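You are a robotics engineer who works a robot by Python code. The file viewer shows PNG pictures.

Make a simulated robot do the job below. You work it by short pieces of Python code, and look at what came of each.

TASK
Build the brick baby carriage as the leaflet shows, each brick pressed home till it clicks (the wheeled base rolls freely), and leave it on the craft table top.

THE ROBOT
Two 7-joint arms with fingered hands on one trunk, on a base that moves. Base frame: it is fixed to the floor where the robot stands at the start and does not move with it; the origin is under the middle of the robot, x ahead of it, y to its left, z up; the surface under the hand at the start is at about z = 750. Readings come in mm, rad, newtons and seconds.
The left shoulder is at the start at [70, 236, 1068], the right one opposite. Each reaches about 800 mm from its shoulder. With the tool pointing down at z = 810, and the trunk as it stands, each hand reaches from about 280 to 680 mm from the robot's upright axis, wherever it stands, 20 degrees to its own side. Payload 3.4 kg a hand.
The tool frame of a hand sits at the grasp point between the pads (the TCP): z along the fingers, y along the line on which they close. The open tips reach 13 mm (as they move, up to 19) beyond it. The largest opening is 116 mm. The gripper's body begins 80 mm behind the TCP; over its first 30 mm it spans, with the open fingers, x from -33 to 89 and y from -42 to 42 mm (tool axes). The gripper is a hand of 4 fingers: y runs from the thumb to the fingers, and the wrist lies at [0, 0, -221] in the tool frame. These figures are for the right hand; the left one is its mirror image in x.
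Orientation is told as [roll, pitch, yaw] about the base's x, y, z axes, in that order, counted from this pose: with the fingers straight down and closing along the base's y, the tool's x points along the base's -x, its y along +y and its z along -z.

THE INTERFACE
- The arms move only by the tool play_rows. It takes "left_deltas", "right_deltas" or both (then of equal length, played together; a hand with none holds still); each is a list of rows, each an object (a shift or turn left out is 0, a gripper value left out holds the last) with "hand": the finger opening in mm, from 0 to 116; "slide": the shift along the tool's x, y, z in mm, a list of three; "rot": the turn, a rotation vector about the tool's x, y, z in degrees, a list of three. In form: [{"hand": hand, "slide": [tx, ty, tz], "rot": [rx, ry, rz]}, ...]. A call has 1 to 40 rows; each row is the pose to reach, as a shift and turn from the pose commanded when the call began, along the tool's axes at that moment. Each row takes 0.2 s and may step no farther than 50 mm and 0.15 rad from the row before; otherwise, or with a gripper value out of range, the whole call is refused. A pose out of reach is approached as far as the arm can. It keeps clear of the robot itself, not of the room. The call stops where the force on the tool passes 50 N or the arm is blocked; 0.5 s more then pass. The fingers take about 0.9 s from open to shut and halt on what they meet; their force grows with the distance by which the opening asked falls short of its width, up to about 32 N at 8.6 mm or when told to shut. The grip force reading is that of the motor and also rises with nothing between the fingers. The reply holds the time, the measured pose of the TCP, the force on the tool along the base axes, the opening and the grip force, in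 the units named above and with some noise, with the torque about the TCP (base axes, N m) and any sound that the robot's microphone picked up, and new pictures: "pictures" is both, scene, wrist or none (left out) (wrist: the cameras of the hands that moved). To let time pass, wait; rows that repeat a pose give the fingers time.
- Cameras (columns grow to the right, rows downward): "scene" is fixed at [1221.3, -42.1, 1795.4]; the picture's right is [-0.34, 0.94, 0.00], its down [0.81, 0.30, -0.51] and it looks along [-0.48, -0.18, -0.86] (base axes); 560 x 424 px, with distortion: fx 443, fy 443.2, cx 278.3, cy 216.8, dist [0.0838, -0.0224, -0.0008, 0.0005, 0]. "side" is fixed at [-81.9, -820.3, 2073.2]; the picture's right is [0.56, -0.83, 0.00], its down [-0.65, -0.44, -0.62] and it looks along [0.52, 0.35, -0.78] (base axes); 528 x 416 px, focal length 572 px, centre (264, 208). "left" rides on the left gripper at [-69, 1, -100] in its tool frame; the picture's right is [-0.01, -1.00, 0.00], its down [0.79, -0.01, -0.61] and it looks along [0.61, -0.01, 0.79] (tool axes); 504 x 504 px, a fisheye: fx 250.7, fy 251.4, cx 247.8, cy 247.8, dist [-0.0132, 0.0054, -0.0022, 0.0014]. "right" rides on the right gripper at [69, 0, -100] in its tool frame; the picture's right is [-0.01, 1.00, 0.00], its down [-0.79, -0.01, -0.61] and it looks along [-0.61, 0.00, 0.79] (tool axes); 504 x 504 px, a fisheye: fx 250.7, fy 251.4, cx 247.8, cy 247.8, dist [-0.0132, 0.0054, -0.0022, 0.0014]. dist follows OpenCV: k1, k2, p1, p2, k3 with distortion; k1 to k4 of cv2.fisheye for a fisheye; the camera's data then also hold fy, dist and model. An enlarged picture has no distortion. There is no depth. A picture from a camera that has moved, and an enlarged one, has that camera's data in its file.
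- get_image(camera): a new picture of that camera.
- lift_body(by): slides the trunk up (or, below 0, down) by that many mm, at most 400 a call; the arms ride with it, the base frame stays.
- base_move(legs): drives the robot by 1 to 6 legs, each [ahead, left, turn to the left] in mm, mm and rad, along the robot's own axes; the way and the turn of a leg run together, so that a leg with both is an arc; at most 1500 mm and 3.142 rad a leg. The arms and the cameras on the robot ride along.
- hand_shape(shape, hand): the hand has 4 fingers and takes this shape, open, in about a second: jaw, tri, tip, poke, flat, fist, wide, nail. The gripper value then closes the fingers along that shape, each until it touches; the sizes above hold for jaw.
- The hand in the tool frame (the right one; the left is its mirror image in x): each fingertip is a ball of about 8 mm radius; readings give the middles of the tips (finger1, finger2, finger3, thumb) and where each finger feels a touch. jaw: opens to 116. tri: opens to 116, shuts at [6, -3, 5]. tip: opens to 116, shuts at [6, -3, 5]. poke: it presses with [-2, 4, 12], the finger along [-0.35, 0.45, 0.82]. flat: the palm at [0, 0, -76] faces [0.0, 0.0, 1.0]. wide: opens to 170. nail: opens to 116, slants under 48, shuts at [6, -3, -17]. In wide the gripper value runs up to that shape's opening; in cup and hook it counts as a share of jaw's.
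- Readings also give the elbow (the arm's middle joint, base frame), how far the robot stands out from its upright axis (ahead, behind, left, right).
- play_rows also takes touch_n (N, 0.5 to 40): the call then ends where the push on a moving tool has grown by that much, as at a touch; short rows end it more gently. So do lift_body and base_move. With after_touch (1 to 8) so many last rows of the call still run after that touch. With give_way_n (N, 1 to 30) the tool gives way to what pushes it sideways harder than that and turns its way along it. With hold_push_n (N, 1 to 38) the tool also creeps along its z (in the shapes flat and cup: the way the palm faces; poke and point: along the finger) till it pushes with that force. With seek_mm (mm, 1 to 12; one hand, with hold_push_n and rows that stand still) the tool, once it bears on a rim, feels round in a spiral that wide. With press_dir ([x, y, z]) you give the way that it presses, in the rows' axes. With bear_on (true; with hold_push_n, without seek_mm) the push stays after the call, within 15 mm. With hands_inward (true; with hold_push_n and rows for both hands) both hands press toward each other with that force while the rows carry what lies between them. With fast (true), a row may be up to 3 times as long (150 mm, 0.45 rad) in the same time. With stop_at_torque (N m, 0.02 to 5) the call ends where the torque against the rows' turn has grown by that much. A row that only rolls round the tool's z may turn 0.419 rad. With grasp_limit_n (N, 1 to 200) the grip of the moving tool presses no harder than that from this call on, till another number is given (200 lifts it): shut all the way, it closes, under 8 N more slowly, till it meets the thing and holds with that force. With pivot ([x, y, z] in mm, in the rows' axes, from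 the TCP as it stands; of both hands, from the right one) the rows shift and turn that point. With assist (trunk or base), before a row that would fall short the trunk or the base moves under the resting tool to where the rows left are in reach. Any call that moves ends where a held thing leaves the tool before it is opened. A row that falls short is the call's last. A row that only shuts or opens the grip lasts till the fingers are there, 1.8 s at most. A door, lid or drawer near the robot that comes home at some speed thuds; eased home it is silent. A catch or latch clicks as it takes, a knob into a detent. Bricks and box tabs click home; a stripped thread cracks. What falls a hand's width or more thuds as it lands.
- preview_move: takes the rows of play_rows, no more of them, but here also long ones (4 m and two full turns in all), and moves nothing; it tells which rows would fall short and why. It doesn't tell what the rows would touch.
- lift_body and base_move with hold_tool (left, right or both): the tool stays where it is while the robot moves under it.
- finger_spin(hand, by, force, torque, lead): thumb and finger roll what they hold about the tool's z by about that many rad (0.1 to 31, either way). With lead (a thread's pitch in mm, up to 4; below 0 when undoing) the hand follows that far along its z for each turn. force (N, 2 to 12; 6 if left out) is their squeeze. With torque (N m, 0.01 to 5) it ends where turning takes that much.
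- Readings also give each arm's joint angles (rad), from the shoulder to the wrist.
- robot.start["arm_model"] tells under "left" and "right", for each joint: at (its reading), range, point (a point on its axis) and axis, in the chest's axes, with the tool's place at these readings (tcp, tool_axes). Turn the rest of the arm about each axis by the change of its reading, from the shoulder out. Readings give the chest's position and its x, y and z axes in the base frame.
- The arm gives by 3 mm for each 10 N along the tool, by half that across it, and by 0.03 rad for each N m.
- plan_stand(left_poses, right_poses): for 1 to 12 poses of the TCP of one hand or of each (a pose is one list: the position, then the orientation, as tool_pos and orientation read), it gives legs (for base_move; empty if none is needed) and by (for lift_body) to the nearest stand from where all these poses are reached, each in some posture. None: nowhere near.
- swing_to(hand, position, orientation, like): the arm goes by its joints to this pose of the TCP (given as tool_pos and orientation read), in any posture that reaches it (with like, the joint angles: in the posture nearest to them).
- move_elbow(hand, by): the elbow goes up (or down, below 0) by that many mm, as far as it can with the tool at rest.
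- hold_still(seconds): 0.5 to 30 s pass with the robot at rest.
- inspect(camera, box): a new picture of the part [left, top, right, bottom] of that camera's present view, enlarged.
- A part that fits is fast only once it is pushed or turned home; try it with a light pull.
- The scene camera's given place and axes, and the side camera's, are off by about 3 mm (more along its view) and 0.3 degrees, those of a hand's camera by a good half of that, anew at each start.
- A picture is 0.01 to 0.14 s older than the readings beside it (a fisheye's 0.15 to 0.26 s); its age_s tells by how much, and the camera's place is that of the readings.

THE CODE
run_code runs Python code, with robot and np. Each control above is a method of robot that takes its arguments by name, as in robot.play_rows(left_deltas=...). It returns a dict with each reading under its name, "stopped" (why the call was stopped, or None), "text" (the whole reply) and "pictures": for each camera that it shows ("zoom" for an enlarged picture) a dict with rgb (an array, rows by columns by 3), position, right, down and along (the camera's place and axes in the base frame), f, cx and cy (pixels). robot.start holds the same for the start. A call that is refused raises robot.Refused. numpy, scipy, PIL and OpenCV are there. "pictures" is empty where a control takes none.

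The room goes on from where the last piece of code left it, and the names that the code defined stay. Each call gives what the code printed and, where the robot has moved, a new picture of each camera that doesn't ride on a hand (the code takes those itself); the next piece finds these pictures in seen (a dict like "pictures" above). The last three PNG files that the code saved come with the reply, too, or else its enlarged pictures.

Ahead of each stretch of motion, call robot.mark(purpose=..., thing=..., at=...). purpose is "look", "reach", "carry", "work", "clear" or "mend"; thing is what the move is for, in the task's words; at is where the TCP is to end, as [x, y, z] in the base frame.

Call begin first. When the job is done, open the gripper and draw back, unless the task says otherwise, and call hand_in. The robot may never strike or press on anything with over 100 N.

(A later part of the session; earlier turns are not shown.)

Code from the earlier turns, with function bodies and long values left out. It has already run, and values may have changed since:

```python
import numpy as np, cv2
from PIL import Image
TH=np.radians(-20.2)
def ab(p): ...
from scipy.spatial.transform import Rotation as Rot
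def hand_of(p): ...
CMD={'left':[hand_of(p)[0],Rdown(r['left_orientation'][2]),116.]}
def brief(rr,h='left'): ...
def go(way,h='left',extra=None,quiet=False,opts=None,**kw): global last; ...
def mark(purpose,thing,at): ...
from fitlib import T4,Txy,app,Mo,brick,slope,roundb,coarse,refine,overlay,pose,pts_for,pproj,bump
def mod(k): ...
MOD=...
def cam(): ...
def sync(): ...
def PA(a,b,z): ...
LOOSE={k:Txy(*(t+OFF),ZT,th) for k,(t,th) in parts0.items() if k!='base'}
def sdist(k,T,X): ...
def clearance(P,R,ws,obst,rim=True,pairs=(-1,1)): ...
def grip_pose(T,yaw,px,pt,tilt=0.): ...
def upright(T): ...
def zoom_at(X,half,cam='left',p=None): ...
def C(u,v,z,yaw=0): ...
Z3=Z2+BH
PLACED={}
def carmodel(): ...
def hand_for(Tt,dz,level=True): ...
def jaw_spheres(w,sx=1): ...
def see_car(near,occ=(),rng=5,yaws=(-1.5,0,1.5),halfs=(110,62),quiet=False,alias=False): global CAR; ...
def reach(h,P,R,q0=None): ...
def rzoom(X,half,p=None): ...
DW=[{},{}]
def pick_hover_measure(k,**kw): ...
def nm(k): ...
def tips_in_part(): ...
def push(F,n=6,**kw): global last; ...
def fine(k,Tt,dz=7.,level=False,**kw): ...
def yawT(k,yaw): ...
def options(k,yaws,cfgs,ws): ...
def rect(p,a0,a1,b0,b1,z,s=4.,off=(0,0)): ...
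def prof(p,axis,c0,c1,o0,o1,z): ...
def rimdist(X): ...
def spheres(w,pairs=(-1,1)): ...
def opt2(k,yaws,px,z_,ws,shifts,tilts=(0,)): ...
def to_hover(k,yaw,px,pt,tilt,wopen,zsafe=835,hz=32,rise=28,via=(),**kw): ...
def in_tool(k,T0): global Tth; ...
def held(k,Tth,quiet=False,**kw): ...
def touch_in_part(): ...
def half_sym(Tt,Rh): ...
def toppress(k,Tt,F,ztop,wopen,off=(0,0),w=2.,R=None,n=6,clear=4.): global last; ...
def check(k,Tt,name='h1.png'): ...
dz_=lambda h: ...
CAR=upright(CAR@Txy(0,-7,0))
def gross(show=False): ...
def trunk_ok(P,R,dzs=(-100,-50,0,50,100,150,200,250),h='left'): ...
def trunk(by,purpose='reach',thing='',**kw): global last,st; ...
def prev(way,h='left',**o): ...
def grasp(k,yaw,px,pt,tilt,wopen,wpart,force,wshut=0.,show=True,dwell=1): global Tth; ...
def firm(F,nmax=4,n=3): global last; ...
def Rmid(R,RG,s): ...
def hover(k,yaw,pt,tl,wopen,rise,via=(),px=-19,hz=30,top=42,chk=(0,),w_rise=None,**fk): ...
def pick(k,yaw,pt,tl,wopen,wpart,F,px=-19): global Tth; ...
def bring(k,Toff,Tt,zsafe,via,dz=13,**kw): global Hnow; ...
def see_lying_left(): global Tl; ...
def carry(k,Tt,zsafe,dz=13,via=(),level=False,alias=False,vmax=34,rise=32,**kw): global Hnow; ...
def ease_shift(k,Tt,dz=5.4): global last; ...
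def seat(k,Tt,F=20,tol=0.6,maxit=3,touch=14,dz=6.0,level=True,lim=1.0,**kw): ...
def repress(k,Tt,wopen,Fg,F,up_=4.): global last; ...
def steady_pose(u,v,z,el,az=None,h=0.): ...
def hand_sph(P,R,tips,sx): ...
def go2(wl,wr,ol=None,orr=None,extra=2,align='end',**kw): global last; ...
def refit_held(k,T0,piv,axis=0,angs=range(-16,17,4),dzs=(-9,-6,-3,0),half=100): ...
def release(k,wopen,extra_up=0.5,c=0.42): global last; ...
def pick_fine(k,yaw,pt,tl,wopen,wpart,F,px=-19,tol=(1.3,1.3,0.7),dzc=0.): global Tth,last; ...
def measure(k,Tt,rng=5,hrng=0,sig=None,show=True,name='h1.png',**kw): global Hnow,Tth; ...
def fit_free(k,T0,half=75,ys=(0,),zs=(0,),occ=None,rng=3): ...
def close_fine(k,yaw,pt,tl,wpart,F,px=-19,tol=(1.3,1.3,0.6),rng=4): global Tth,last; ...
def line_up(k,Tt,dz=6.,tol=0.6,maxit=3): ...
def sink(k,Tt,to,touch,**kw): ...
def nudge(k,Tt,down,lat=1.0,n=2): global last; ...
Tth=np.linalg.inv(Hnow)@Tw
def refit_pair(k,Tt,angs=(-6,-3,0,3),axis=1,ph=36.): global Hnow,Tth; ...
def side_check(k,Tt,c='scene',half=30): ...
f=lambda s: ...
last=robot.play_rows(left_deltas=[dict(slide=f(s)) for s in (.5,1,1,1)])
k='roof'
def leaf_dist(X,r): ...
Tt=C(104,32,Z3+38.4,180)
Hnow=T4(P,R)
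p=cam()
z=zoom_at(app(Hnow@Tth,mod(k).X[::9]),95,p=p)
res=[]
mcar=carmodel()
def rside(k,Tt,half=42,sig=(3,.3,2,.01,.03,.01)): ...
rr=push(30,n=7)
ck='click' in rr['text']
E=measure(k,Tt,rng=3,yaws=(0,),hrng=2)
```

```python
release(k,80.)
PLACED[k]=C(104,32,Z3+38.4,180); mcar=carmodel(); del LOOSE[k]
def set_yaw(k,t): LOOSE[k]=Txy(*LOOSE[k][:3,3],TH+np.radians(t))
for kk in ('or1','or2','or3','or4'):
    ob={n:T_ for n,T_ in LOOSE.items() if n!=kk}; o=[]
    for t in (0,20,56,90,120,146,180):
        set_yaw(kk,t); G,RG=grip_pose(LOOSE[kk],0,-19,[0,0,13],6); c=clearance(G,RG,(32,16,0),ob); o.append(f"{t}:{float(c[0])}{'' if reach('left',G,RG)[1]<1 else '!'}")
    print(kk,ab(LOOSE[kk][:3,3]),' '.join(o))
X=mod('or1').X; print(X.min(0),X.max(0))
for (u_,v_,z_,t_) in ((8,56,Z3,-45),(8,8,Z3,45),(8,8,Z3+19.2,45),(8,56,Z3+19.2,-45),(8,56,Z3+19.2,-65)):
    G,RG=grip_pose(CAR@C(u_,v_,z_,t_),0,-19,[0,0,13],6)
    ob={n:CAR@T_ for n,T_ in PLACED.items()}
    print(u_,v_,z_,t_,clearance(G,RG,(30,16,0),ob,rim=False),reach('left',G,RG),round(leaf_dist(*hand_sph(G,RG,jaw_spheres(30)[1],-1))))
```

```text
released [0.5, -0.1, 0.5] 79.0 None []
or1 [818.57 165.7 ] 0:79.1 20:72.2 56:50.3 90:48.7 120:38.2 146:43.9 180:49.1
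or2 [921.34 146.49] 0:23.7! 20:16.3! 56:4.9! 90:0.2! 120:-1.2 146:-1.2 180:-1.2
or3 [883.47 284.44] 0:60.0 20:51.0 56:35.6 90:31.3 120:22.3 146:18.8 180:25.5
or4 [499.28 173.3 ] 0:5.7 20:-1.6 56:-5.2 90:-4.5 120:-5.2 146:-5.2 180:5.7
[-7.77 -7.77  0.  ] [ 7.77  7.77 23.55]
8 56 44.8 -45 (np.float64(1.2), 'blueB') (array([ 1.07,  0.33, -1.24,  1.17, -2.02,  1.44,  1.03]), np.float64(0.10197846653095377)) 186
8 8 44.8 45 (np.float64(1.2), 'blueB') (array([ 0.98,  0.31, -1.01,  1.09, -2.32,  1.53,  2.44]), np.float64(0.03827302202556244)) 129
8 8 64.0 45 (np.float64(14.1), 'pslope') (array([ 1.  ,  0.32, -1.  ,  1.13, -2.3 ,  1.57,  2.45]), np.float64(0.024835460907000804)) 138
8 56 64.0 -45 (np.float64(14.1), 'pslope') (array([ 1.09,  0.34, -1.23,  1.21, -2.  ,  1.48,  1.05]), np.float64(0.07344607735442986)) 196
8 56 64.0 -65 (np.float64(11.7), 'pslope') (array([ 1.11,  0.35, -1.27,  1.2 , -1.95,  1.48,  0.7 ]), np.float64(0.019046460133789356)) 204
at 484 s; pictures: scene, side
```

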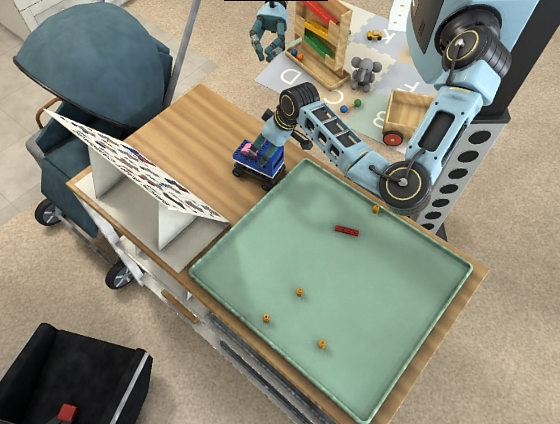

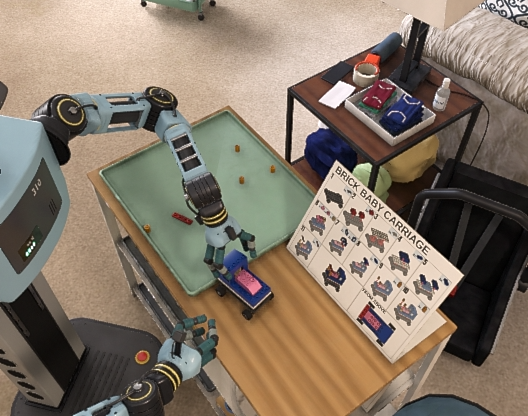

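```python
k='or2'; tl=3; set_yaw(k,25); pt=[0,0,13.]
G,RG=grip_pose(LOOSE[k],0,-19,pt,tl); P,R=CMD['left'][:2]
via=[(PA(720,0,890),.45,50.)]
way=[(P+[0,0,30],R,80.)]+[(p_,Rmid(R,RG,s_),w_) for p_,s_,w_ in via]+[(G+[0,0,42],RG,32.),(G+[0,0,26],RG,32.)]
t=prev(way+[(G,RG,32.)],blend=14); print(t)
if t.startswith('every'): hover(k,0,pt,tl,32.,30,via=via,chk=(16,0),top=42,hz=26); print(last['left_joint angles'])
```

```text
every row is in reach
stopped=None | clock=487.8 | tool_pos=[899.7, -179.4, 800.8] | orientation=[0.0, 0.052, 0.085] | force=[0.6, 0.5, 0.7] | wrist_torque=[0.0, -0.02, -0.02] | gripper_width=30.4 | grasp_force=0.0 | fingertips=[[-19.3, 23.9, 6.0], [18.7, 24.0, 5.2], [19.1, -24.1, 5.1], [-18.6, -24.0, 5.5]]
   >> left_mean force: [0.4, 0.14, -0.07] / right_mean force: [0.1, 0.24, -0.09] / left joints allow a turn about the tool's z of: [2.269, -3.665]
   rows 15 cam-hand [ 897.04 -178.26  798.81] off cmd [0.43 3.96 0.82] rot(deg) [ 0.15 -0.01 -0.04] q [0.869, 0.993, -0.956, 0.682, -1.763, 1.325, -0.675] chest z 1208.8
or2 [ 915.67 -182.18  752.59   -0.13    0.      4.8 ] inl 0.98 sd [0.24 0.07 0.55] shift [ 0.41 -1.53 -0.41]
clear [(32.0, 13.5, 'rim'), (16, 16.6, 'rim'), (0, 19.2, 'rim')]
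side car vs belief [ 3.    0.86 -0.45  0.1   0.61  0.01] inl 0.85
scene car vs belief [ 1.79 -1.22 -0.53  0.07  0.38 -0.04] inl 0.79
[0.869, 0.993, -0.956, 0.682, -1.763, 1.325, -0.675]
at 488 s; pictures: scene, side, h1.png
```

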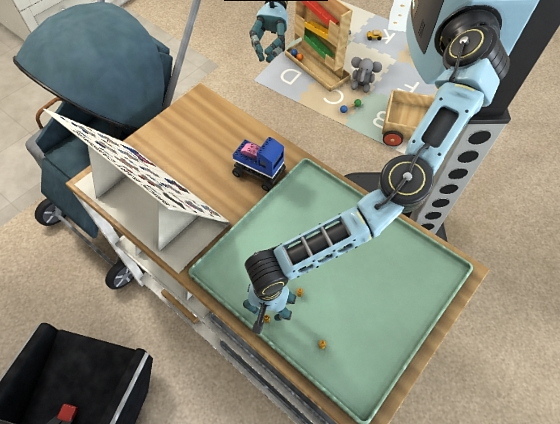

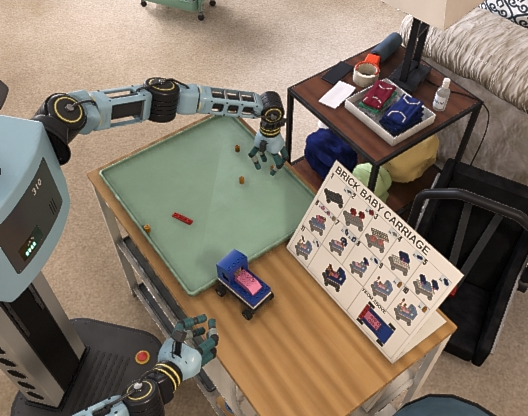

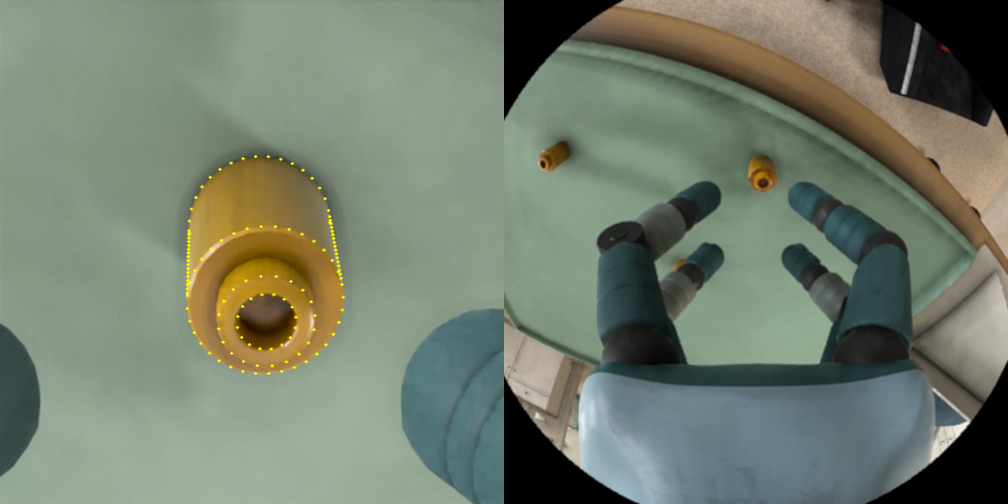

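```python
def pick_round(k,pt,tl,F=8,wopen=32.):
    global Tth,last
    G,RG=grip_pose(LOOSE[k],0,-19,pt,tl); mark('reach',nm(k),G); P=CMD['left'][0]
    go([(G+[0,0,min(18,(P[2]-G[2])*.7)],RG,wopen),(G,RG,wopen)],extra=DW,opts=dict(vmax=12,blend=5),quiet=True)
    for i in range(3):
        P,R=sync(); Tth,Tw,z=held(k,np.linalg.inv(T4(P,R))@LOOSE[k],rng=4,sig=(4,4,3,.003,.003,1e-5)); LOOSE[k]=upright(Tw)
        G,RG=grip_pose(LOOSE[k],0,-19,pt,tl); d=LOOSE[k][:3,:3].T@(G-P); print('off',d)
        if abs(d[0])<1.0 and abs(d[1])<2.0 and abs(d[2])<1.8: break
        if i==2 or np.abs(d).max()>7: Image.fromarray(overlay(z,[(mod(k),Tw)],s=1)).save('h0.png'); return False
        go([(P+(G-P)*.9,R,None)],extra=DW,quiet=True)
    last=robot.play_rows(left_deltas=[dict(hand=19.),dict(hand=0.)],grasp_limit_n=F); CMD['left'][2]=0.
    firm(F,n=3,nmax=5)
    Tth,Tw,z=held(k,Tth,rng=2,sig=(3,3,2,.05,.05,1e-5)); tc=touch_in_part(); print(pose(Tth),tips_in_part().round(1).tolist(),tc); sync()
    Image.fromarray(overlay(z,[(mod(k),Tw)],s=1)).save('h0.png')
    return last['left_grasp_force']>0.7*F and len(tc)==4 and bool(tc[0] and tc[3])
ok=pick_round(k,pt,tl); print(ok)
```

```text
held change in part axes [-0.5   0.69  0.54 -0.02  0.01 -0.  ] inl 0.97
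off [2.19 0.66 1.59]
held change in part axes [ 1.26 -0.23 -0.25 -0.03  0.04 -0.  ] inl 0.96
off [1.3  0.2  0.27]
held change in part axes [ 0.23 -1.88 -0.76 -0.04  0.05 -0.  ] inl 0.96
off [ 0.05 -0.79  0.34]
grip 7.8 8.7 [[-19.0, 14.2, 3.8], [19.3, 6.3, 3.9], [17.9, -5.1, 3.8], [-19.6, -12.5, 3.8]] 493.5
held change in part axes [-0.08  0.11  0.99 -0.42  0.27 -0.  ] inl 0.95
[-19.61  -0.6   16.62 179.79   2.77 180.  ] [[0.0, 14.8, 12.9], [-38.2, 6.8, 14.6], [-36.8, -4.6, 14.6], [0.6, -11.9, 12.8]] [[-0.1, 7.9, 12.1], None, None, [-0.2, -6.9, 12.1]]
True
at 494 s; pictures: scene, side, h0.png
```

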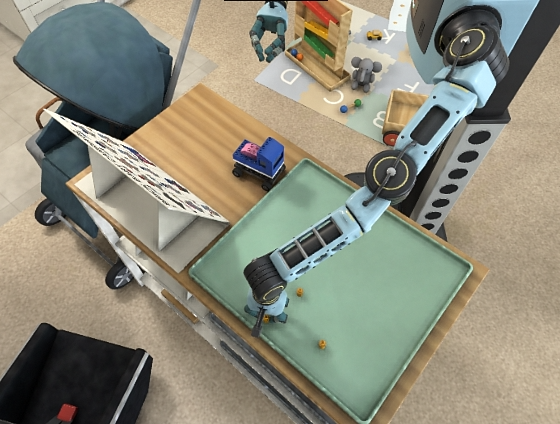

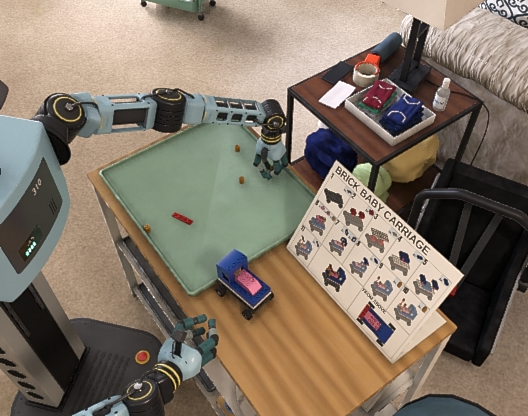

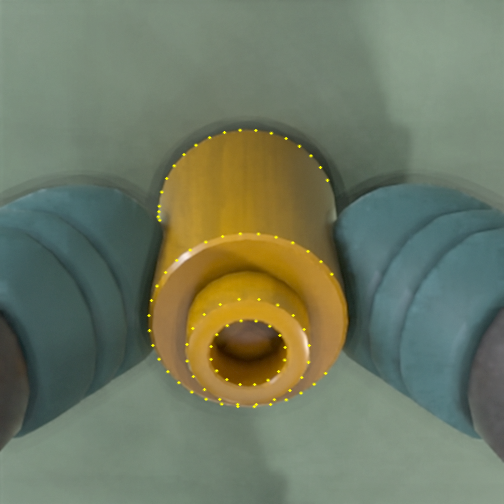

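```python
HSIG=(2,2,2,.05,.05,1e-5)
Tt=C(8,56,Z3,-45)
E=bring(k,Tt,Tt,880,[(PA(800,40,865),.3),(PA(660,-110,922),.8)],vmax=34,rise=34)
if E is not None: E=line_up(k,Tt,dz=6.0,tol=0.6)
```

```text
stopped=None | clock=498.6 | tool_pos=[468.3, -420.9, 854.4] | orientation=[0.0, 0.037, 0.616] | force=[-1.2, 0.0, -1.0] | wrist_torque=[-0.01, 0.01, -0.01] | gripper_width=8.1 | grasp_force=7.9 | fingertips=[[-19.0, 14.2, 3.8], [19.3, 6.3, 3.9], [17.9, -5.1, 3.8], [-19.6, -12.5, 3.8]]
   >> left_mean force: [0.1, -0.21, -0.17] / left_touch: [[-19.1, 7.3, 4.0], -, -, [-19.3, -7.6, 4.1]] / right_mean force: [-0.06, -0.15, 0.02] / left joints allow a turn about the tool's z of: [4.014, -2.269]
   rows 21 cam-hand [ 466.51 -423.    853.07] off cmd [ 0.43  0.42 -0.93] rot(deg) [ 0.02  0.15 -0.1 ] q [1.054, 0.323, -1.173, 1.22, -2.082, 1.557, 1.052] chest z 1207.5
held change in part axes [-0.13  0.02 -1.49 -0.2  -1.62  0.  ] inl 0.87
car [ 516.35 -359.68  747.42   -0.77   -0.27   79.9 ] moved [ 1.66  0.13 -0.18] inl [0.89] n 1358 sd [0.14 0.13 0.11]
ERR part vs place (x,y,z,rx,ry,rz) [-0.55 -1.79 10.62  0.08 -1.55  0.27]
vs place [-0.55 -1.79 10.62  0.08 -1.55  0.27]
held change in part axes [-0.18 -0.1  -0.48  0.91 -0.33 -0.02] inl 0.87
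car [ 514.5  -360.14  747.68   -0.5    -0.06   79.93] moved [-0.78  1.73  0.29] inl [0.87] n 1310 sd [0.14 0.13 0.1 ]
ERR part vs place (x,y,z,rx,ry,rz) [ 0.66 -1.84  7.18  0.85 -0.88  0.2 ]
held change in part axes [ 0.05 -0.01  0.14  0.08  0.04 -0.  ] inl 0.87
car [ 515.04 -360.16  747.7    -0.83    0.02   79.61] moved [ 0.08 -0.53  0.02] inl [0.87] n 1219 sd [0.14 0.13 0.11]
ERR part vs place (x,y,z,rx,ry,rz) [ 0.67  0.17  5.28  0.46  0.08 -0.02]
at 500 s; pictures: scene, side, h1.png
```

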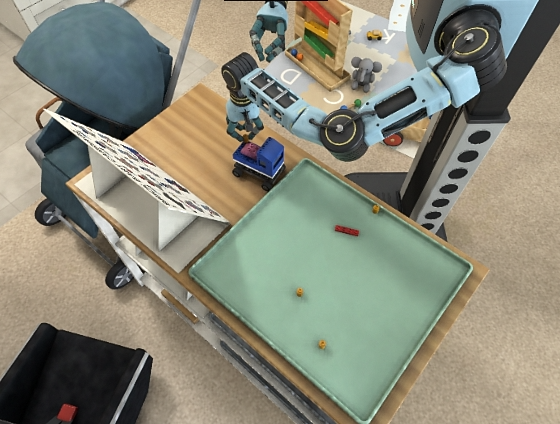

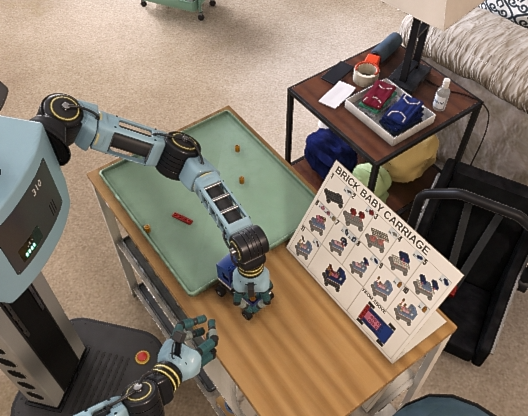

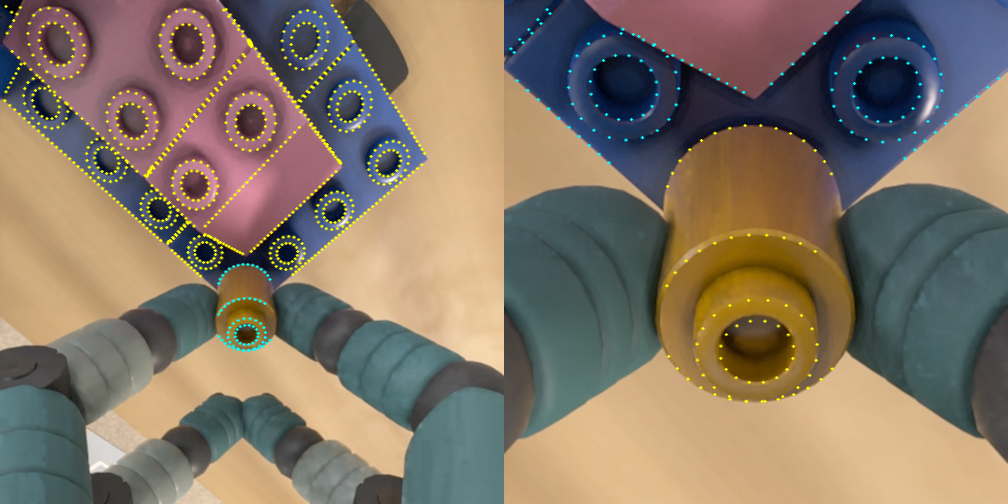

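```python
Er=rside(k,Tt,half=30,sig=(2,2,2,.01,.01,1e-5)); print(pose(Tth))
```

```text
right cam: part vs place [ 1.4   0.92  5.57  0.44  0.09 -0.02] 0.43 0.09 [1.5  0.31 1.34 0.57 0.57 0.  ]
[ -19.45   -0.7    18.46 -179.42    4.68 -179.99]
at 500 s; pictures: h2.png
```

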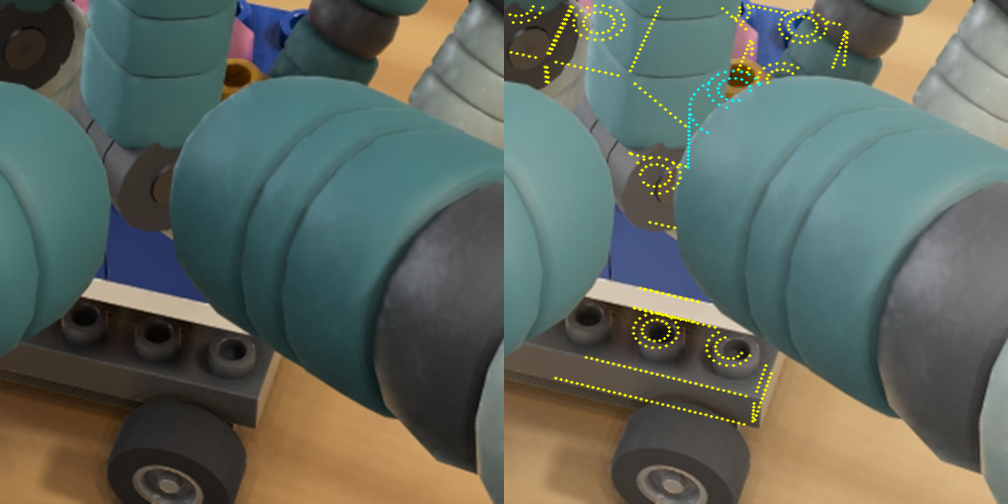

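```python
HSIG=(1,1,.7,.02,.02,1e-5)
ck,E=sink(k,Tt,-2.5,7)
```

```text
stopped=None | clock=501.6 | tool_pos=[465.7, -420.4, 842.9] | orientation=[-0.016, 0.069, 0.606] | force=[-0.2, 0.2, 2.8] | wrist_torque=[0.03, -0.05, -0.01] | gripper_width=8.1 | grasp_force=7.2 | fingertips=[[-18.7, 13.0, 2.9], [19.3, 6.3, 3.9], [17.9, -5.1, 3.8], [-19.6, -12.5, 3.8]]
   >> left_touch: [[-18.6, 8.4, 3.5], -, -, [-18.4, -8.1, 4.2]] / left joints allow a turn about the tool's z of: [4.014, -2.269]
   rows 7 cam-hand [ 464.06 -422.56  842.34] off cmd [-0.84 -2.4   0.85] rot(deg) [-0.02 -0.14  0.08] q [1.025, 0.346, -1.173, 1.248, -2.093, 1.504, 1.047] chest z 1207.6
held change in part axes [-0.15 -0.22 -0.17 -0.79 -0.2   0.01] inl 0.63
car [ 513.53 -362.94  745.95   -0.9    -0.25   79.93] moved [-3.01  1.01 -1.74] inl [0.89] n 1193 sd [0.14 0.12 0.1 ]
ERR part vs place (x,y,z,rx,ry,rz) [ 0.9   0.18  0.26 -0.57  0.03 -0.23]
tips [[0.7, 13.9, 15.8], [-37.2, 7.2, 18.0], [-35.8, -4.2, 17.9], [1.5, -11.6, 14.7]] no click
at 502 s; pictures: scene, side, h1.png
```

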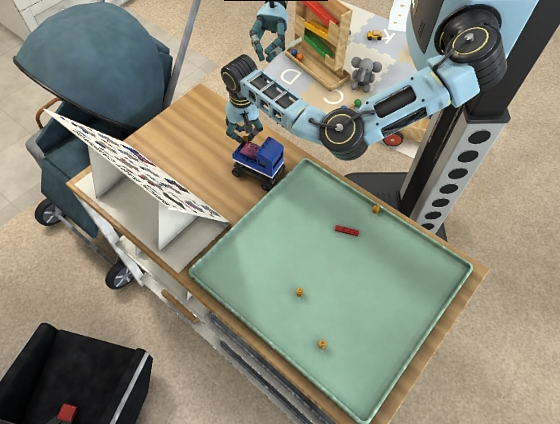

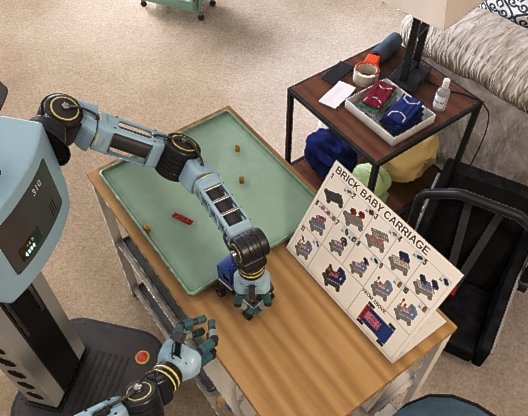

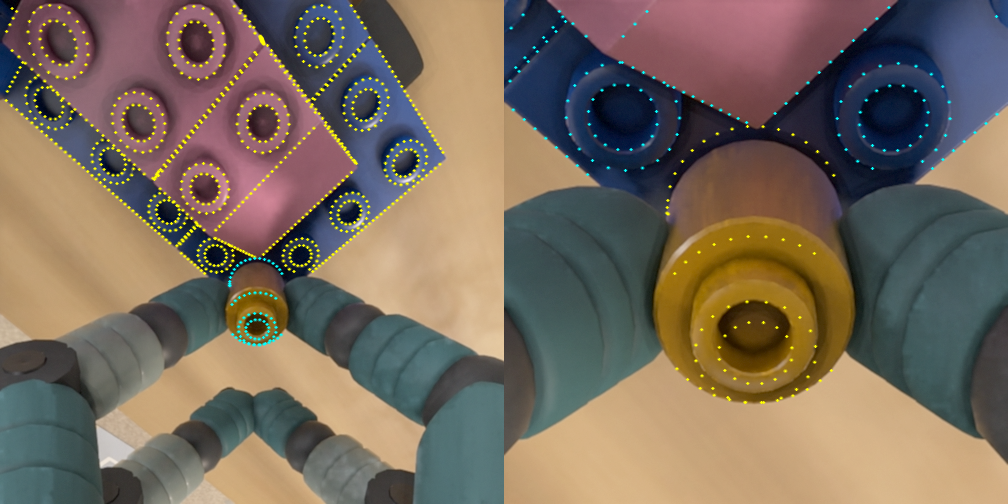

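```python
def refit_round(k,Tt,angs=(-12,-6,0,6,12)):
    global Tth,Hnow
    p=cam(); Hnow=T4(*hand_of(p)); z=zoom_at(app(Hnow@Tth,mod(k).X[::5]),42,p=p); res=[]
    for a in angs:
        piv=np.array([0,0,14.]); W=Hnow@Tth@T4(piv,Rot.from_rotvec([0,np.radians(a),0]).as_matrix())@T4(-piv,np.eye(3))
        T1=coarse([z],mod(k),W,rng=1.,step=.5,zs=(-1.5,0,1.5)); T2,inf=refine([z],mod(k),T1,Tp=W,sig6=(1,1,2,.1,.1,1e-5),ks=(1.5,1.2,.9,.7,.5,.5,.4)); res.append((inf['inl'],T2))
    inl,Tw=max(res,key=lambda t:t[0]); Tth=np.linalg.inv(Hnow)@Tw
    vs=see_car(app(CAR@Tt,[[0,0,6]]),occ=[(mod(k),Tw)],rng=3,yaws=(0,)); E=np.linalg.inv(CAR@Tt)@Tw
    print('inl',inl,'base',pose(E),'pinch point',app(np.linalg.inv(CAR@Tt)@Hnow,np.mean(np.array(last['left_fingertips'])[[0,3]],0)))
    Image.fromarray(np.hstack([overlay(vs[0],[(mcar,CAR),(mod(k),Tw)],s=1),overlay(z,[(mod(k),Tw),(mcar,CAR)],s=1)])).save('h1.png'); return E
E=refit_round(k,Tt)
```

```text
car [ 513.52 -362.92  745.9    -0.89   -0.27   79.92] moved [ 0.02  0.01 -0.05] inl [0.89] n 1148 sd [0.14 0.13 0.11]
inl 1.0 base [ 0.35  0.18  2.7  -1.1   8.52 -0.19] pinch point [ 2.05  1.44 15.56]
at 502 s; pictures: h1.png
```

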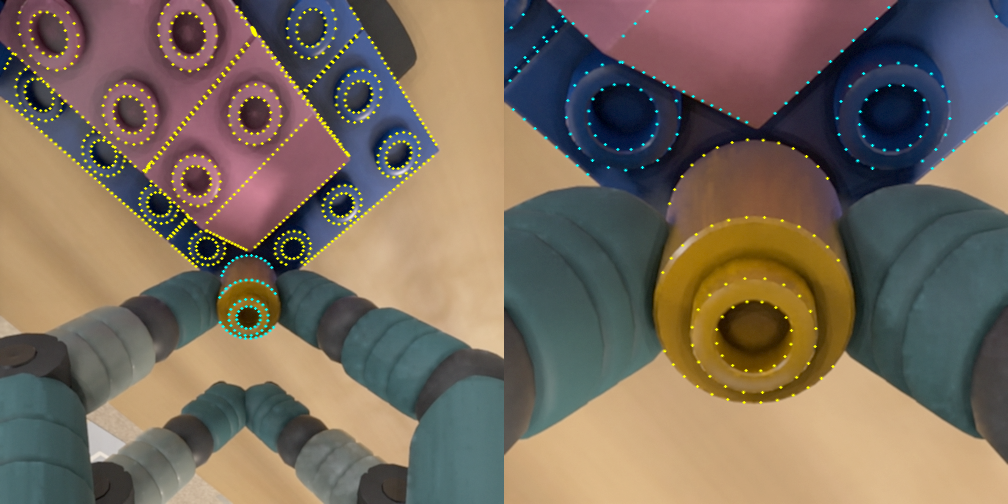

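```python
def straighten(k,Tt,down,gain=1.15,n=3):
    global last
    E=np.linalg.inv(CAR@Tt)@Hnow@Tth; top=app(E,[0,0,13.])
    R=Hnow[:3,:3]; d=(CAR@Tt)[:3,:3]@np.r_[-top[:2]*gain,0]; print('shift',-top[:2]*gain)
    f=lambda a,b:[float(x) for x in R.T@(d*a+np.array([0,0,-down*b]))]
    last=robot.play_rows(left_deltas=[dict(slide=f(1,.15))]+[dict(slide=f(1,.15+.85*(i+1)/n)) for i in range(n)]+[dict(slide=f(1,1))]*2); brief(last); ck='click' in last['text']
    E=refit_round(k,Tt); print('CLICK' if ck else 'no click'); return ck,E
ck,E=straighten(k,Tt,3.6)
```

```text
shift [-2.61 -0.49]
stopped=None | clock=502.9 | tool_pos=[465.5, -421.1, 842.9] | orientation=[-0.016, 0.068, 0.604] | force=[0.6, -0.9, 6.0] | wrist_torque=[0.07, -0.13, -0.03] | gripper_width=8.1 | grasp_force=7.6 | fingertips=[[-18.7, 13.0, 2.9], [19.3, 6.3, 3.9], [17.9, -5.1, 3.8], [-19.6, -12.5, 3.8]]
   >> left_mean force: [-0.2, -0.09, 6.11] / left_touch: [[-18.4, 8.4, 3.0], -, -, [-18.8, -8.0, 3.2]] / right_mean force: [-0.38, 0.23, -0.07] / left joints allow a turn about the tool's z of: [4.014, -2.269]
car [ 514.87 -361.84  748.39   -0.97   -0.43   79.93] moved [ 1.31 -1.17  2.46] inl [0.89] n 1110 sd [0.14 0.13 0.11]
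inl 0.95 base [-1.03  0.03  0.15  1.21  8.76  0.16] pinch point [-0.03  0.9  12.27]
no click
at 503 s; pictures: scene, side, h1.png
```

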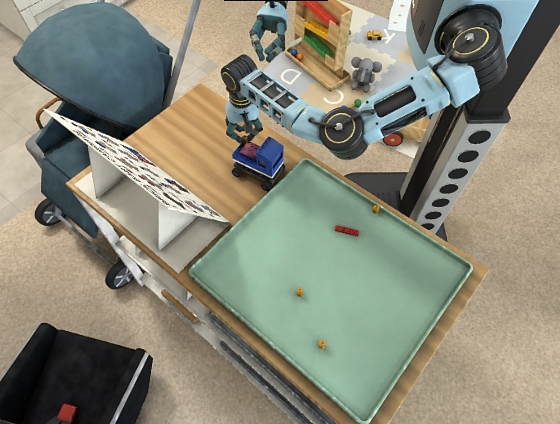

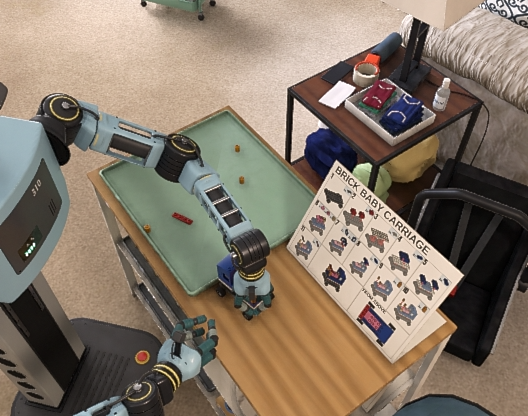

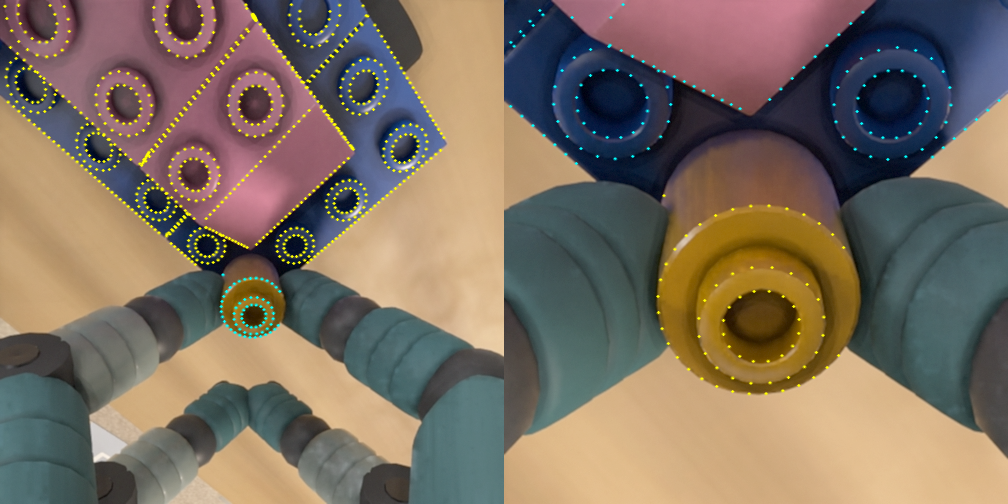

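```python
def rock(k,Tt,deg,down,pz=14.):
    global last
    R=Hnow[:3,:3]; f=lambda h:[float(x) for x in R.T@np.array([0,0,-h])]
    rows=[dict(slide=f(down*s),rot=[0,deg*s,0]) for s in (.33,.66,1,1,1)]
    last=robot.play_rows(left_deltas=rows,pivot=[-19,0,pz]); brief(last); ck='click' in last['text']
    E=refit_round(k,Tt); print('CLICK' if ck else 'no click'); return ck,E
ck,E=rock(k,Tt,-9.,1.4)
```

```text
stopped=None | clock=504.3 | tool_pos=[463.6, -422.8, 836.9] | orientation=[-0.024, -0.084, 0.609] | force=[1.9, -0.2, 8.7] | wrist_torque=[0.09, -0.13, -0.02] | gripper_width=8.6 | grasp_force=8.2 | fingertips=[[-19.0, 12.0, 3.5], [19.3, 6.3, 3.9], [17.9, -5.1, 3.8], [-19.6, -12.5, 3.8]]
   >> left_mean force: [1.81, -0.07, 7.61] / left_touch: [[-19.3, 6.8, 2.2], -, -, [-18.6, -8.4, 3.9]] / right_mean force: [-0.21, 0.18, -0.47] / left joints allow a turn about the tool's z of: [4.014, -2.094] / heard: click
car [ 514.31 -360.86  748.71   -0.91   -0.41   79.98] moved [0.87 0.71 0.33] inl [0.91] n 1041 sd [0.16 0.15 0.12]
inl 0.99 base [-0.63  0.01 -1.18 -0.3   0.37  0.33] pinch point [-1.68  0.98 10.02]
CLICK
at 504 s; pictures: scene, side, h1.png
```

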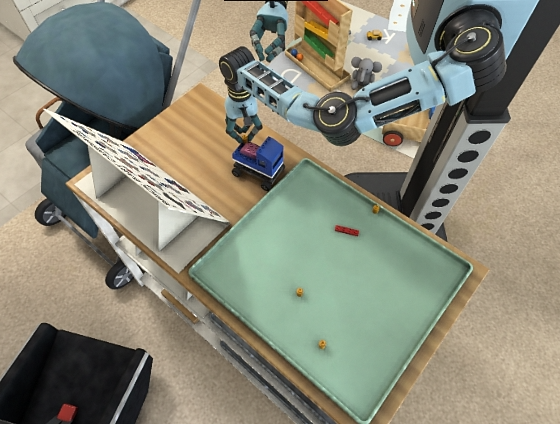

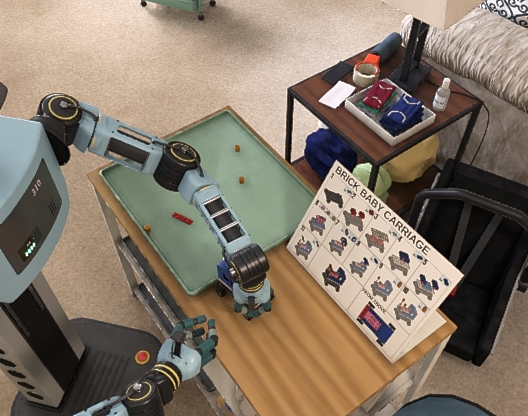

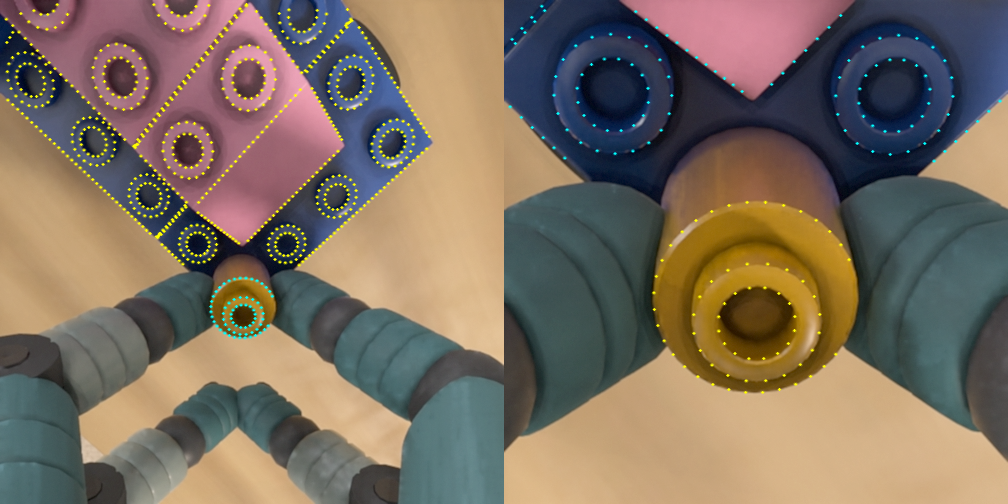

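```python
release(k,30.)
PLACED[k]=C(8,56,Z3); mcar=carmodel(); del LOOSE[k]
k='or1'; tl=3; set_yaw(k,140); pt=[0,0,12.5]
P,R=CMD['left'][:2]; G,RG=grip_pose(LOOSE[k],0,-19,pt,tl)
via=[(PA(600,-190,925),.2,32.),(PA(700,-30,915),.55,32.)]
way=[(P+[0,0,34],R,30.)]+[(p_,Rmid(R,RG,s_),w_) for p_,s_,w_ in via]+[(G+[0,0,42],RG,32.),(G+[0,0,26],RG,32.)]
def path_build(way,w=32,P0=None,R0_=None):
    Pp,Rp=(CMD['left'][0],CMD['left'][1]) if P0 is None else (P0,R0_); o=[]
    for P_,R_,w_ in way:
        c=[]
        for s in np.linspace(0.15,1,10):
            X,r_=spheres(w); X=X@Rmid(Rp,R_,s).T+Pp+(P_-Pp)*s
            c.append(min((sdist(kk,CAR@T_,X)-r_).min() for kk,T_ in PLACED.items()))
        o.append(round(float(min(c)),1)); Pp,Rp=P_,R_
    return o
print(path_build(way)); t=prev(way+[(G,RG,32.)],blend=14); print(t)
if t.startswith('every') and min(path_build(way))>3: hover(k,0,pt,tl,32.,34,via=via,chk=(16,0),top=42,hz=26); print(last['left_joint angles'])
```

```text
released [-0.6, -0.6, -0.4] 29.2 None []
[7.2, 23.9, 17.5, 80.8, 260.6]
every row is in reach
stopped=None | clock=509.9 | tool_pos=[836.2, -142.8, 799.0] | orientation=[0.001, 0.048, 2.093] | force=[0.8, 0.8, -0.6] | wrist_torque=[0.02, 0.01, -0.01] | gripper_width=29.8 | grasp_force=0.0 | fingertips=[[-18.6, 24.3, 5.6], [18.9, 22.8, 5.4], [18.4, -23.8, 4.9], [-18.7, -24.3, 5.0]]
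   >> left_mean force: [0.34, -0.03, -0.36] / right_mean force: [0.11, -0.1, 0.08] / left joints allow a turn about the tool's z of: [4.712, -1.222]
   rows 17 cam-hand [ 836.34 -144.04  798.76] off cmd [ 1.6  -0.66  1.27] rot(deg) [ 0.07  0.15 -0.02] q [0.476, 1.368, -0.885, 1.408, -1.703, 1.101, 1.735] chest z 1208.7
or1 [ 829.59 -129.99  753.55   -0.01    0.03  119.8 ] inl 0.97 sd [0.14 0.21 0.54] shift [ 4.15 -2.85  0.55]
clear [(32.0, 72.5, 'rim'), (16, 75.6, 'rim'), (0, 78.3, 'rim')]
side car vs belief [ 1.32 -0.89 -0.84  0.2   0.55  0.3 ] inl 0.84
scene car vs belief [ 0.68 -3.6  -0.97  0.25  0.38  0.25] inl 0.8
[0.476, 1.368, -0.885, 1.408, -1.703, 1.101, 1.735]
at 510 s; pictures: scene, side, h1.png
```

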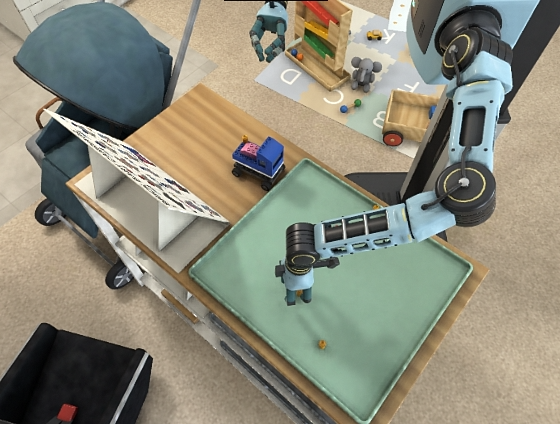

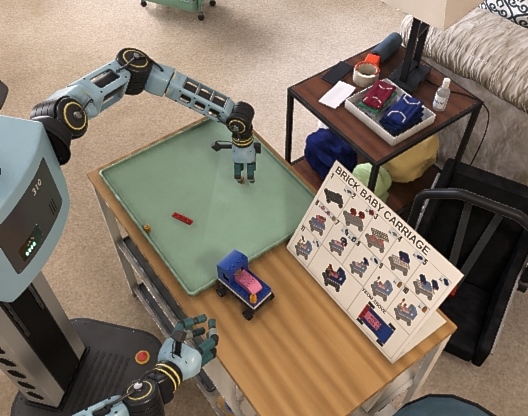

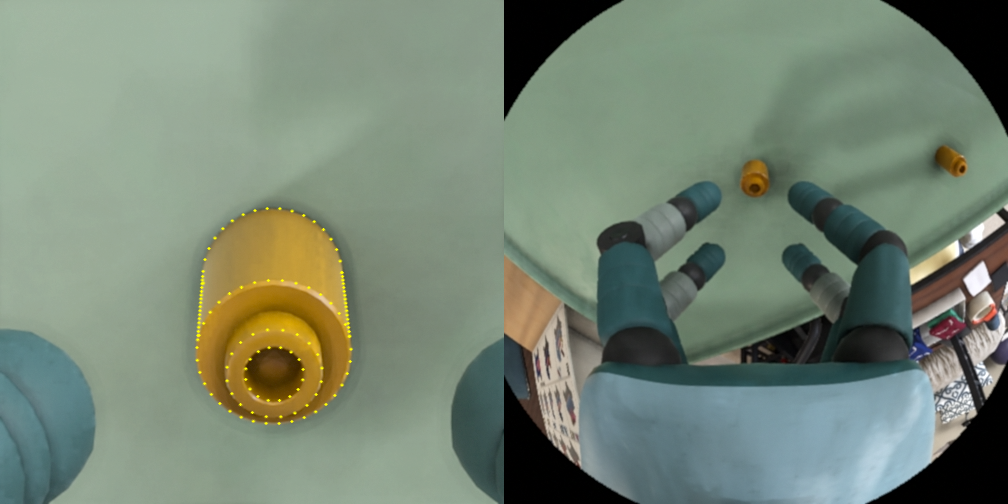

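```python
BIAS=Txy(-0.55,0,-1.1)
def carry_round(k,Tt,zsafe,via,rise=30,dz=12):
    global Hnow,HSIG
    P,R=sync(); Hnow=T4(P,R); G,RG=hand_for(Tt,dz,True); drop=P[2]-(Hnow@Tth)[2,3]
    way=[(P+[0,0,rise],R,None)]+[(p_,Rmid(R,RG,s_),None) for p_,s_ in via]+[(np.r_[G[:2],max(zsafe+drop,G[2]+14)],RG,None),(G,RG,None)]
    pb=path_build(way,w=16); t=prev(way,vmax=34,blend=14); print(pb)
    if not t.startswith('every') or min(pb)<4: print(t); return None
    mark('carry',nm(k),hand_for(Tt,0,True)[0]); rr=go(way,extra=DW,opts=dict(vmax=34,blend=14))
    if rr['stopped']: return None
    HSIG=(.4,.6,.25,.015,.015,1e-5)
    return measure(k,Tt,rng=6,hrng=0)
ok=pick_round(k,[0.4,0,13.2],tl); print(ok)
if ok:
    Tt=C(8,8,Z3,45)@BIAS
    E=carry_round(k,Tt,862,[(PA(720,20,860),.3),(PA(670,-120,905),.8)])
```

```text
held change in part axes [-1.04 -1.55 -2.01 -0.01  0.04 -0.  ] inl 0.96
off [-0.03 -0.48 -1.28]
grip 8.4 9.0 [[-18.8, 13.0, 4.0], [18.8, 6.3, 4.4], [18.9, -4.8, 5.7], [-19.2, -14.0, 3.8]] 513.6
held change in part axes [-0.75 -0.78 -0.18  0.25 -1.43 -0.  ] inl 0.9
[ -18.52   -1.35   19.76 -179.95    4.21 -179.97] [[1.4, 14.4, 15.7], [-36.1, 7.6, 18.0], [-36.3, -3.5, 16.8], [1.9, -12.6, 15.9]] [[1.5, 8.2, 15.7], None, None, [1.6, -6.0, 15.7]]
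True
[269.6, 93.4, 11.6, 5.5, 10.8]
stopped=None | clock=518.3 | tool_pos=[532.3, -434.4, 857.7] | orientation=[-0.016, 0.084, 2.182] | force=[-0.6, -0.3, 0.2] | wrist_torque=[0.02, -0.02, 0.04] | gripper_width=8.5 | grasp_force=7.7 | fingertips=[[-18.8, 13.0, 4.0], [19.1, 6.2, 4.6], [18.9, -4.8, 5.7], [-19.2, -14.0, 3.8]]
   >> left_mean force: [0.04, -0.23, 0.0] / left_touch: [[-18.7, 6.8, 4.2], -, -, [-19.2, -8.1, 3.9]] / right_mean force: [0.02, -0.02, -0.04] / left joints allow a turn about the tool's z of: [5.585, -0.698]
   rows 18 cam-hand [ 533.35 -436.15  855.77] off cmd [-1.96 -0.33 -1.76] rot(deg) [-0.22 -0.03  0.01] q [1.016, 0.346, -1.049, 1.162, -2.246, 1.581, 2.485] chest z 1209.3
held change in part axes [-0.02 -0.02  0.11 -0.1   0.29  0.  ] inl 0.84
car [ 516.93 -359.84  747.44   -0.29   -0.49   79.97] moved [ 1.45 -2.38 -1.32] inl [0.87] n 1501 sd [0.13 0.12 0.09]
ERR part vs place (x,y,z,rx,ry,rz) [ 2.19  5.13 11.95 -0.38  1.    0.02]
at 518 s; pictures: scene, side, h0.png, h1.png
```

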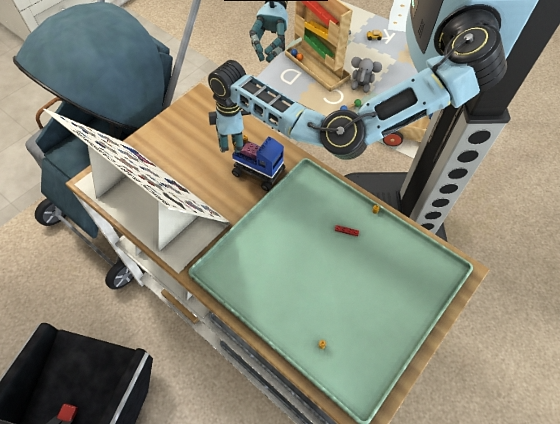

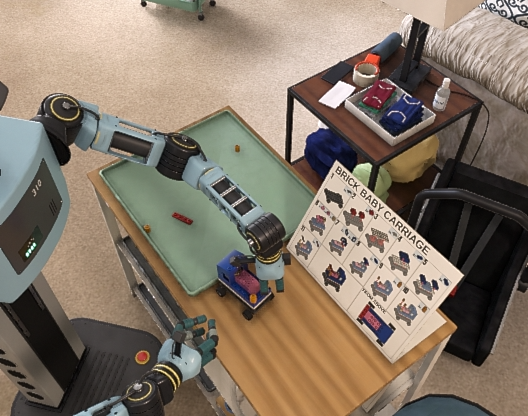

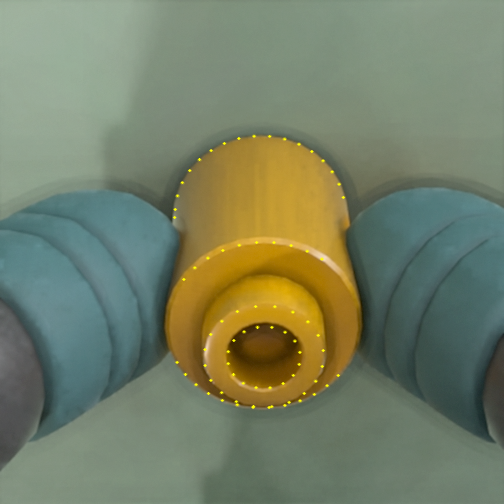

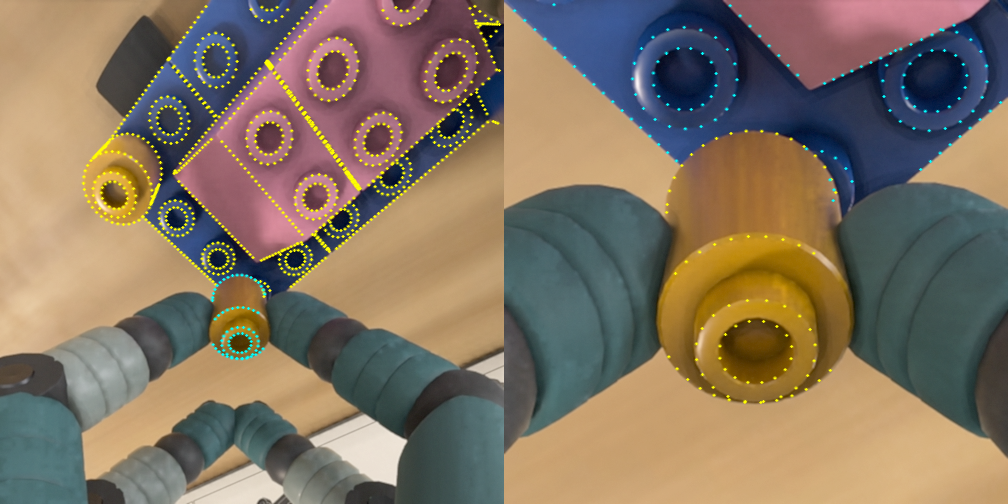

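```python
_zoom0=zoom_at
SHRINK=0.
def zoom_at(X,half,cam='left',p=None):
    z=_zoom0(X,half,cam=cam,p=p)
    if SHRINK and cam=='left' and half<50: z['_sph']=(z['_sph'][0],np.maximum(z['_sph'][1]-SHRINK,1))
    return z
p=cam(); Hnow=T4(*hand_of(p)); ims=[]
for SHRINK in (3.,5.):
    z=zoom_at(app(Hnow@Tth,mod(k).X[::5]),42,p=p); res=[]
    for dz in (0,1.5,3):
        for a in (-2,1,3):
            W=Hnow@Tth@T4(np.array([0.43*dz,0,dz]),Rot.from_rotvec([0,np.radians(a),0]).as_matrix())
            T1=coarse([z],mod(k),W,rng=1.,step=.25); T2,inf=refine([z],mod(k),T1,Tp=W,sig6=(2,1,3,.05,.05,1e-5),ks=(.9,.7,.5,.5,.4)); res.append((inf['inl'],T2,inf['n']))
    res.sort(key=lambda t:-t[0])
    for r_ in res[:4]: print(SHRINK,r_[0],r_[2],pose(np.linalg.inv(Hnow)@r_[1]))
    ims.append(overlay(z,[(mod(k),res[0][1])],s=1))
Image.fromarray(np.hstack(ims)).save('h1.png')
```

```text
3.0 0.89 116 [-18.95  -1.34  18.38 179.96   2.92 179.98]
3.0 0.88 116 [ -18.97   -1.33   18.28 -179.98    2.81 -179.97]
3.0 0.88 116 [ -19.02   -1.33   18.19 -179.99    2.85  179.98]
3.0 0.88 116 [ -19.04   -1.32   18.12 -179.98    2.77 -179.97]
5.0 0.87 125 [-18.93  -1.32  18.43 179.99   2.94 179.98]
5.0 0.87 125 [ -18.93   -1.32   18.38  179.99    2.87 -179.97]
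5.0 0.87 125 [ -18.99   -1.32   18.25  179.98    2.84 -179.97]
5.0 0.86 125 [ -18.95   -1.31   18.32 -179.98    2.81 -179.94]
at 518 s; pictures: h1.png
```

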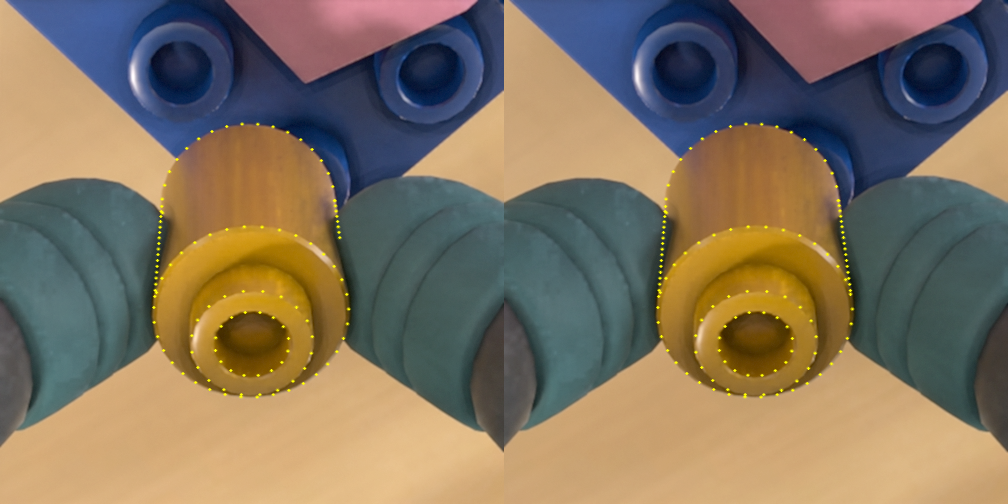

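```python
import inspect as _i
Tth=np.linalg.inv(Hnow)@res[0][1]
print(np.round(Tth,3))
```

```text
[[ -1.     0.     0.05 -18.93]
 [  0.     1.     0.    -1.32]
 [ -0.05   0.    -1.    18.43]
 [  0.     0.     0.     1.  ]]
at 518 s; pictures: none, as the robot has not moved
```

```python
E=measure(k,Tt,rng=3,hrng=0)
mark('carry',nm(k),hand_for(Tt,0,True)[0])
E=line_up(k,Tt,dz=6)
print(pose(E))
```

```text
held change in part axes [-0.   -0.04  0.06 -0.02  0.   -0.  ] inl 0.84
car [ 516.94 -359.83  747.47   -0.29   -0.49   79.97] moved [ 0.01 -0.    0.03] inl [0.88] n 1521 sd [0.13 0.12 0.09]
ERR part vs place (x,y,z,rx,ry,rz) [ 2.73  5.15 13.16 -0.36  1.98  0.06]
held change in part axes [ 0.03  0.11 -0.01  0.15  0.01  0.  ] inl 0.86
car [ 517.91 -360.46  747.68   -0.44   -0.51   80.02] moved [-0.44 -1.07  0.21] inl [0.88] n 1417 sd [0.13 0.13 0.09]
ERR part vs place (x,y,z,rx,ry,rz) [ 0.12 -1.38  6.12 -0.15  0.16  0.05]
held change in part axes [ 0.   -0.03  0.05  0.04 -0.04 -0.  ] inl 0.87
car [ 514.7  -359.03  747.97   -0.18   -0.41   79.97] moved [0.86 3.4  0.31] inl [0.87] n 1316 sd [0.13 0.13 0.1 ]
ERR part vs place (x,y,z,rx,ry,rz) [ 0.05 -0.82  6.16  0.14  0.04  0.04]
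[ 0.05 -0.82  6.16  0.14  0.04  0.04]
at 520 s; pictures: scene, side, h1.png
```

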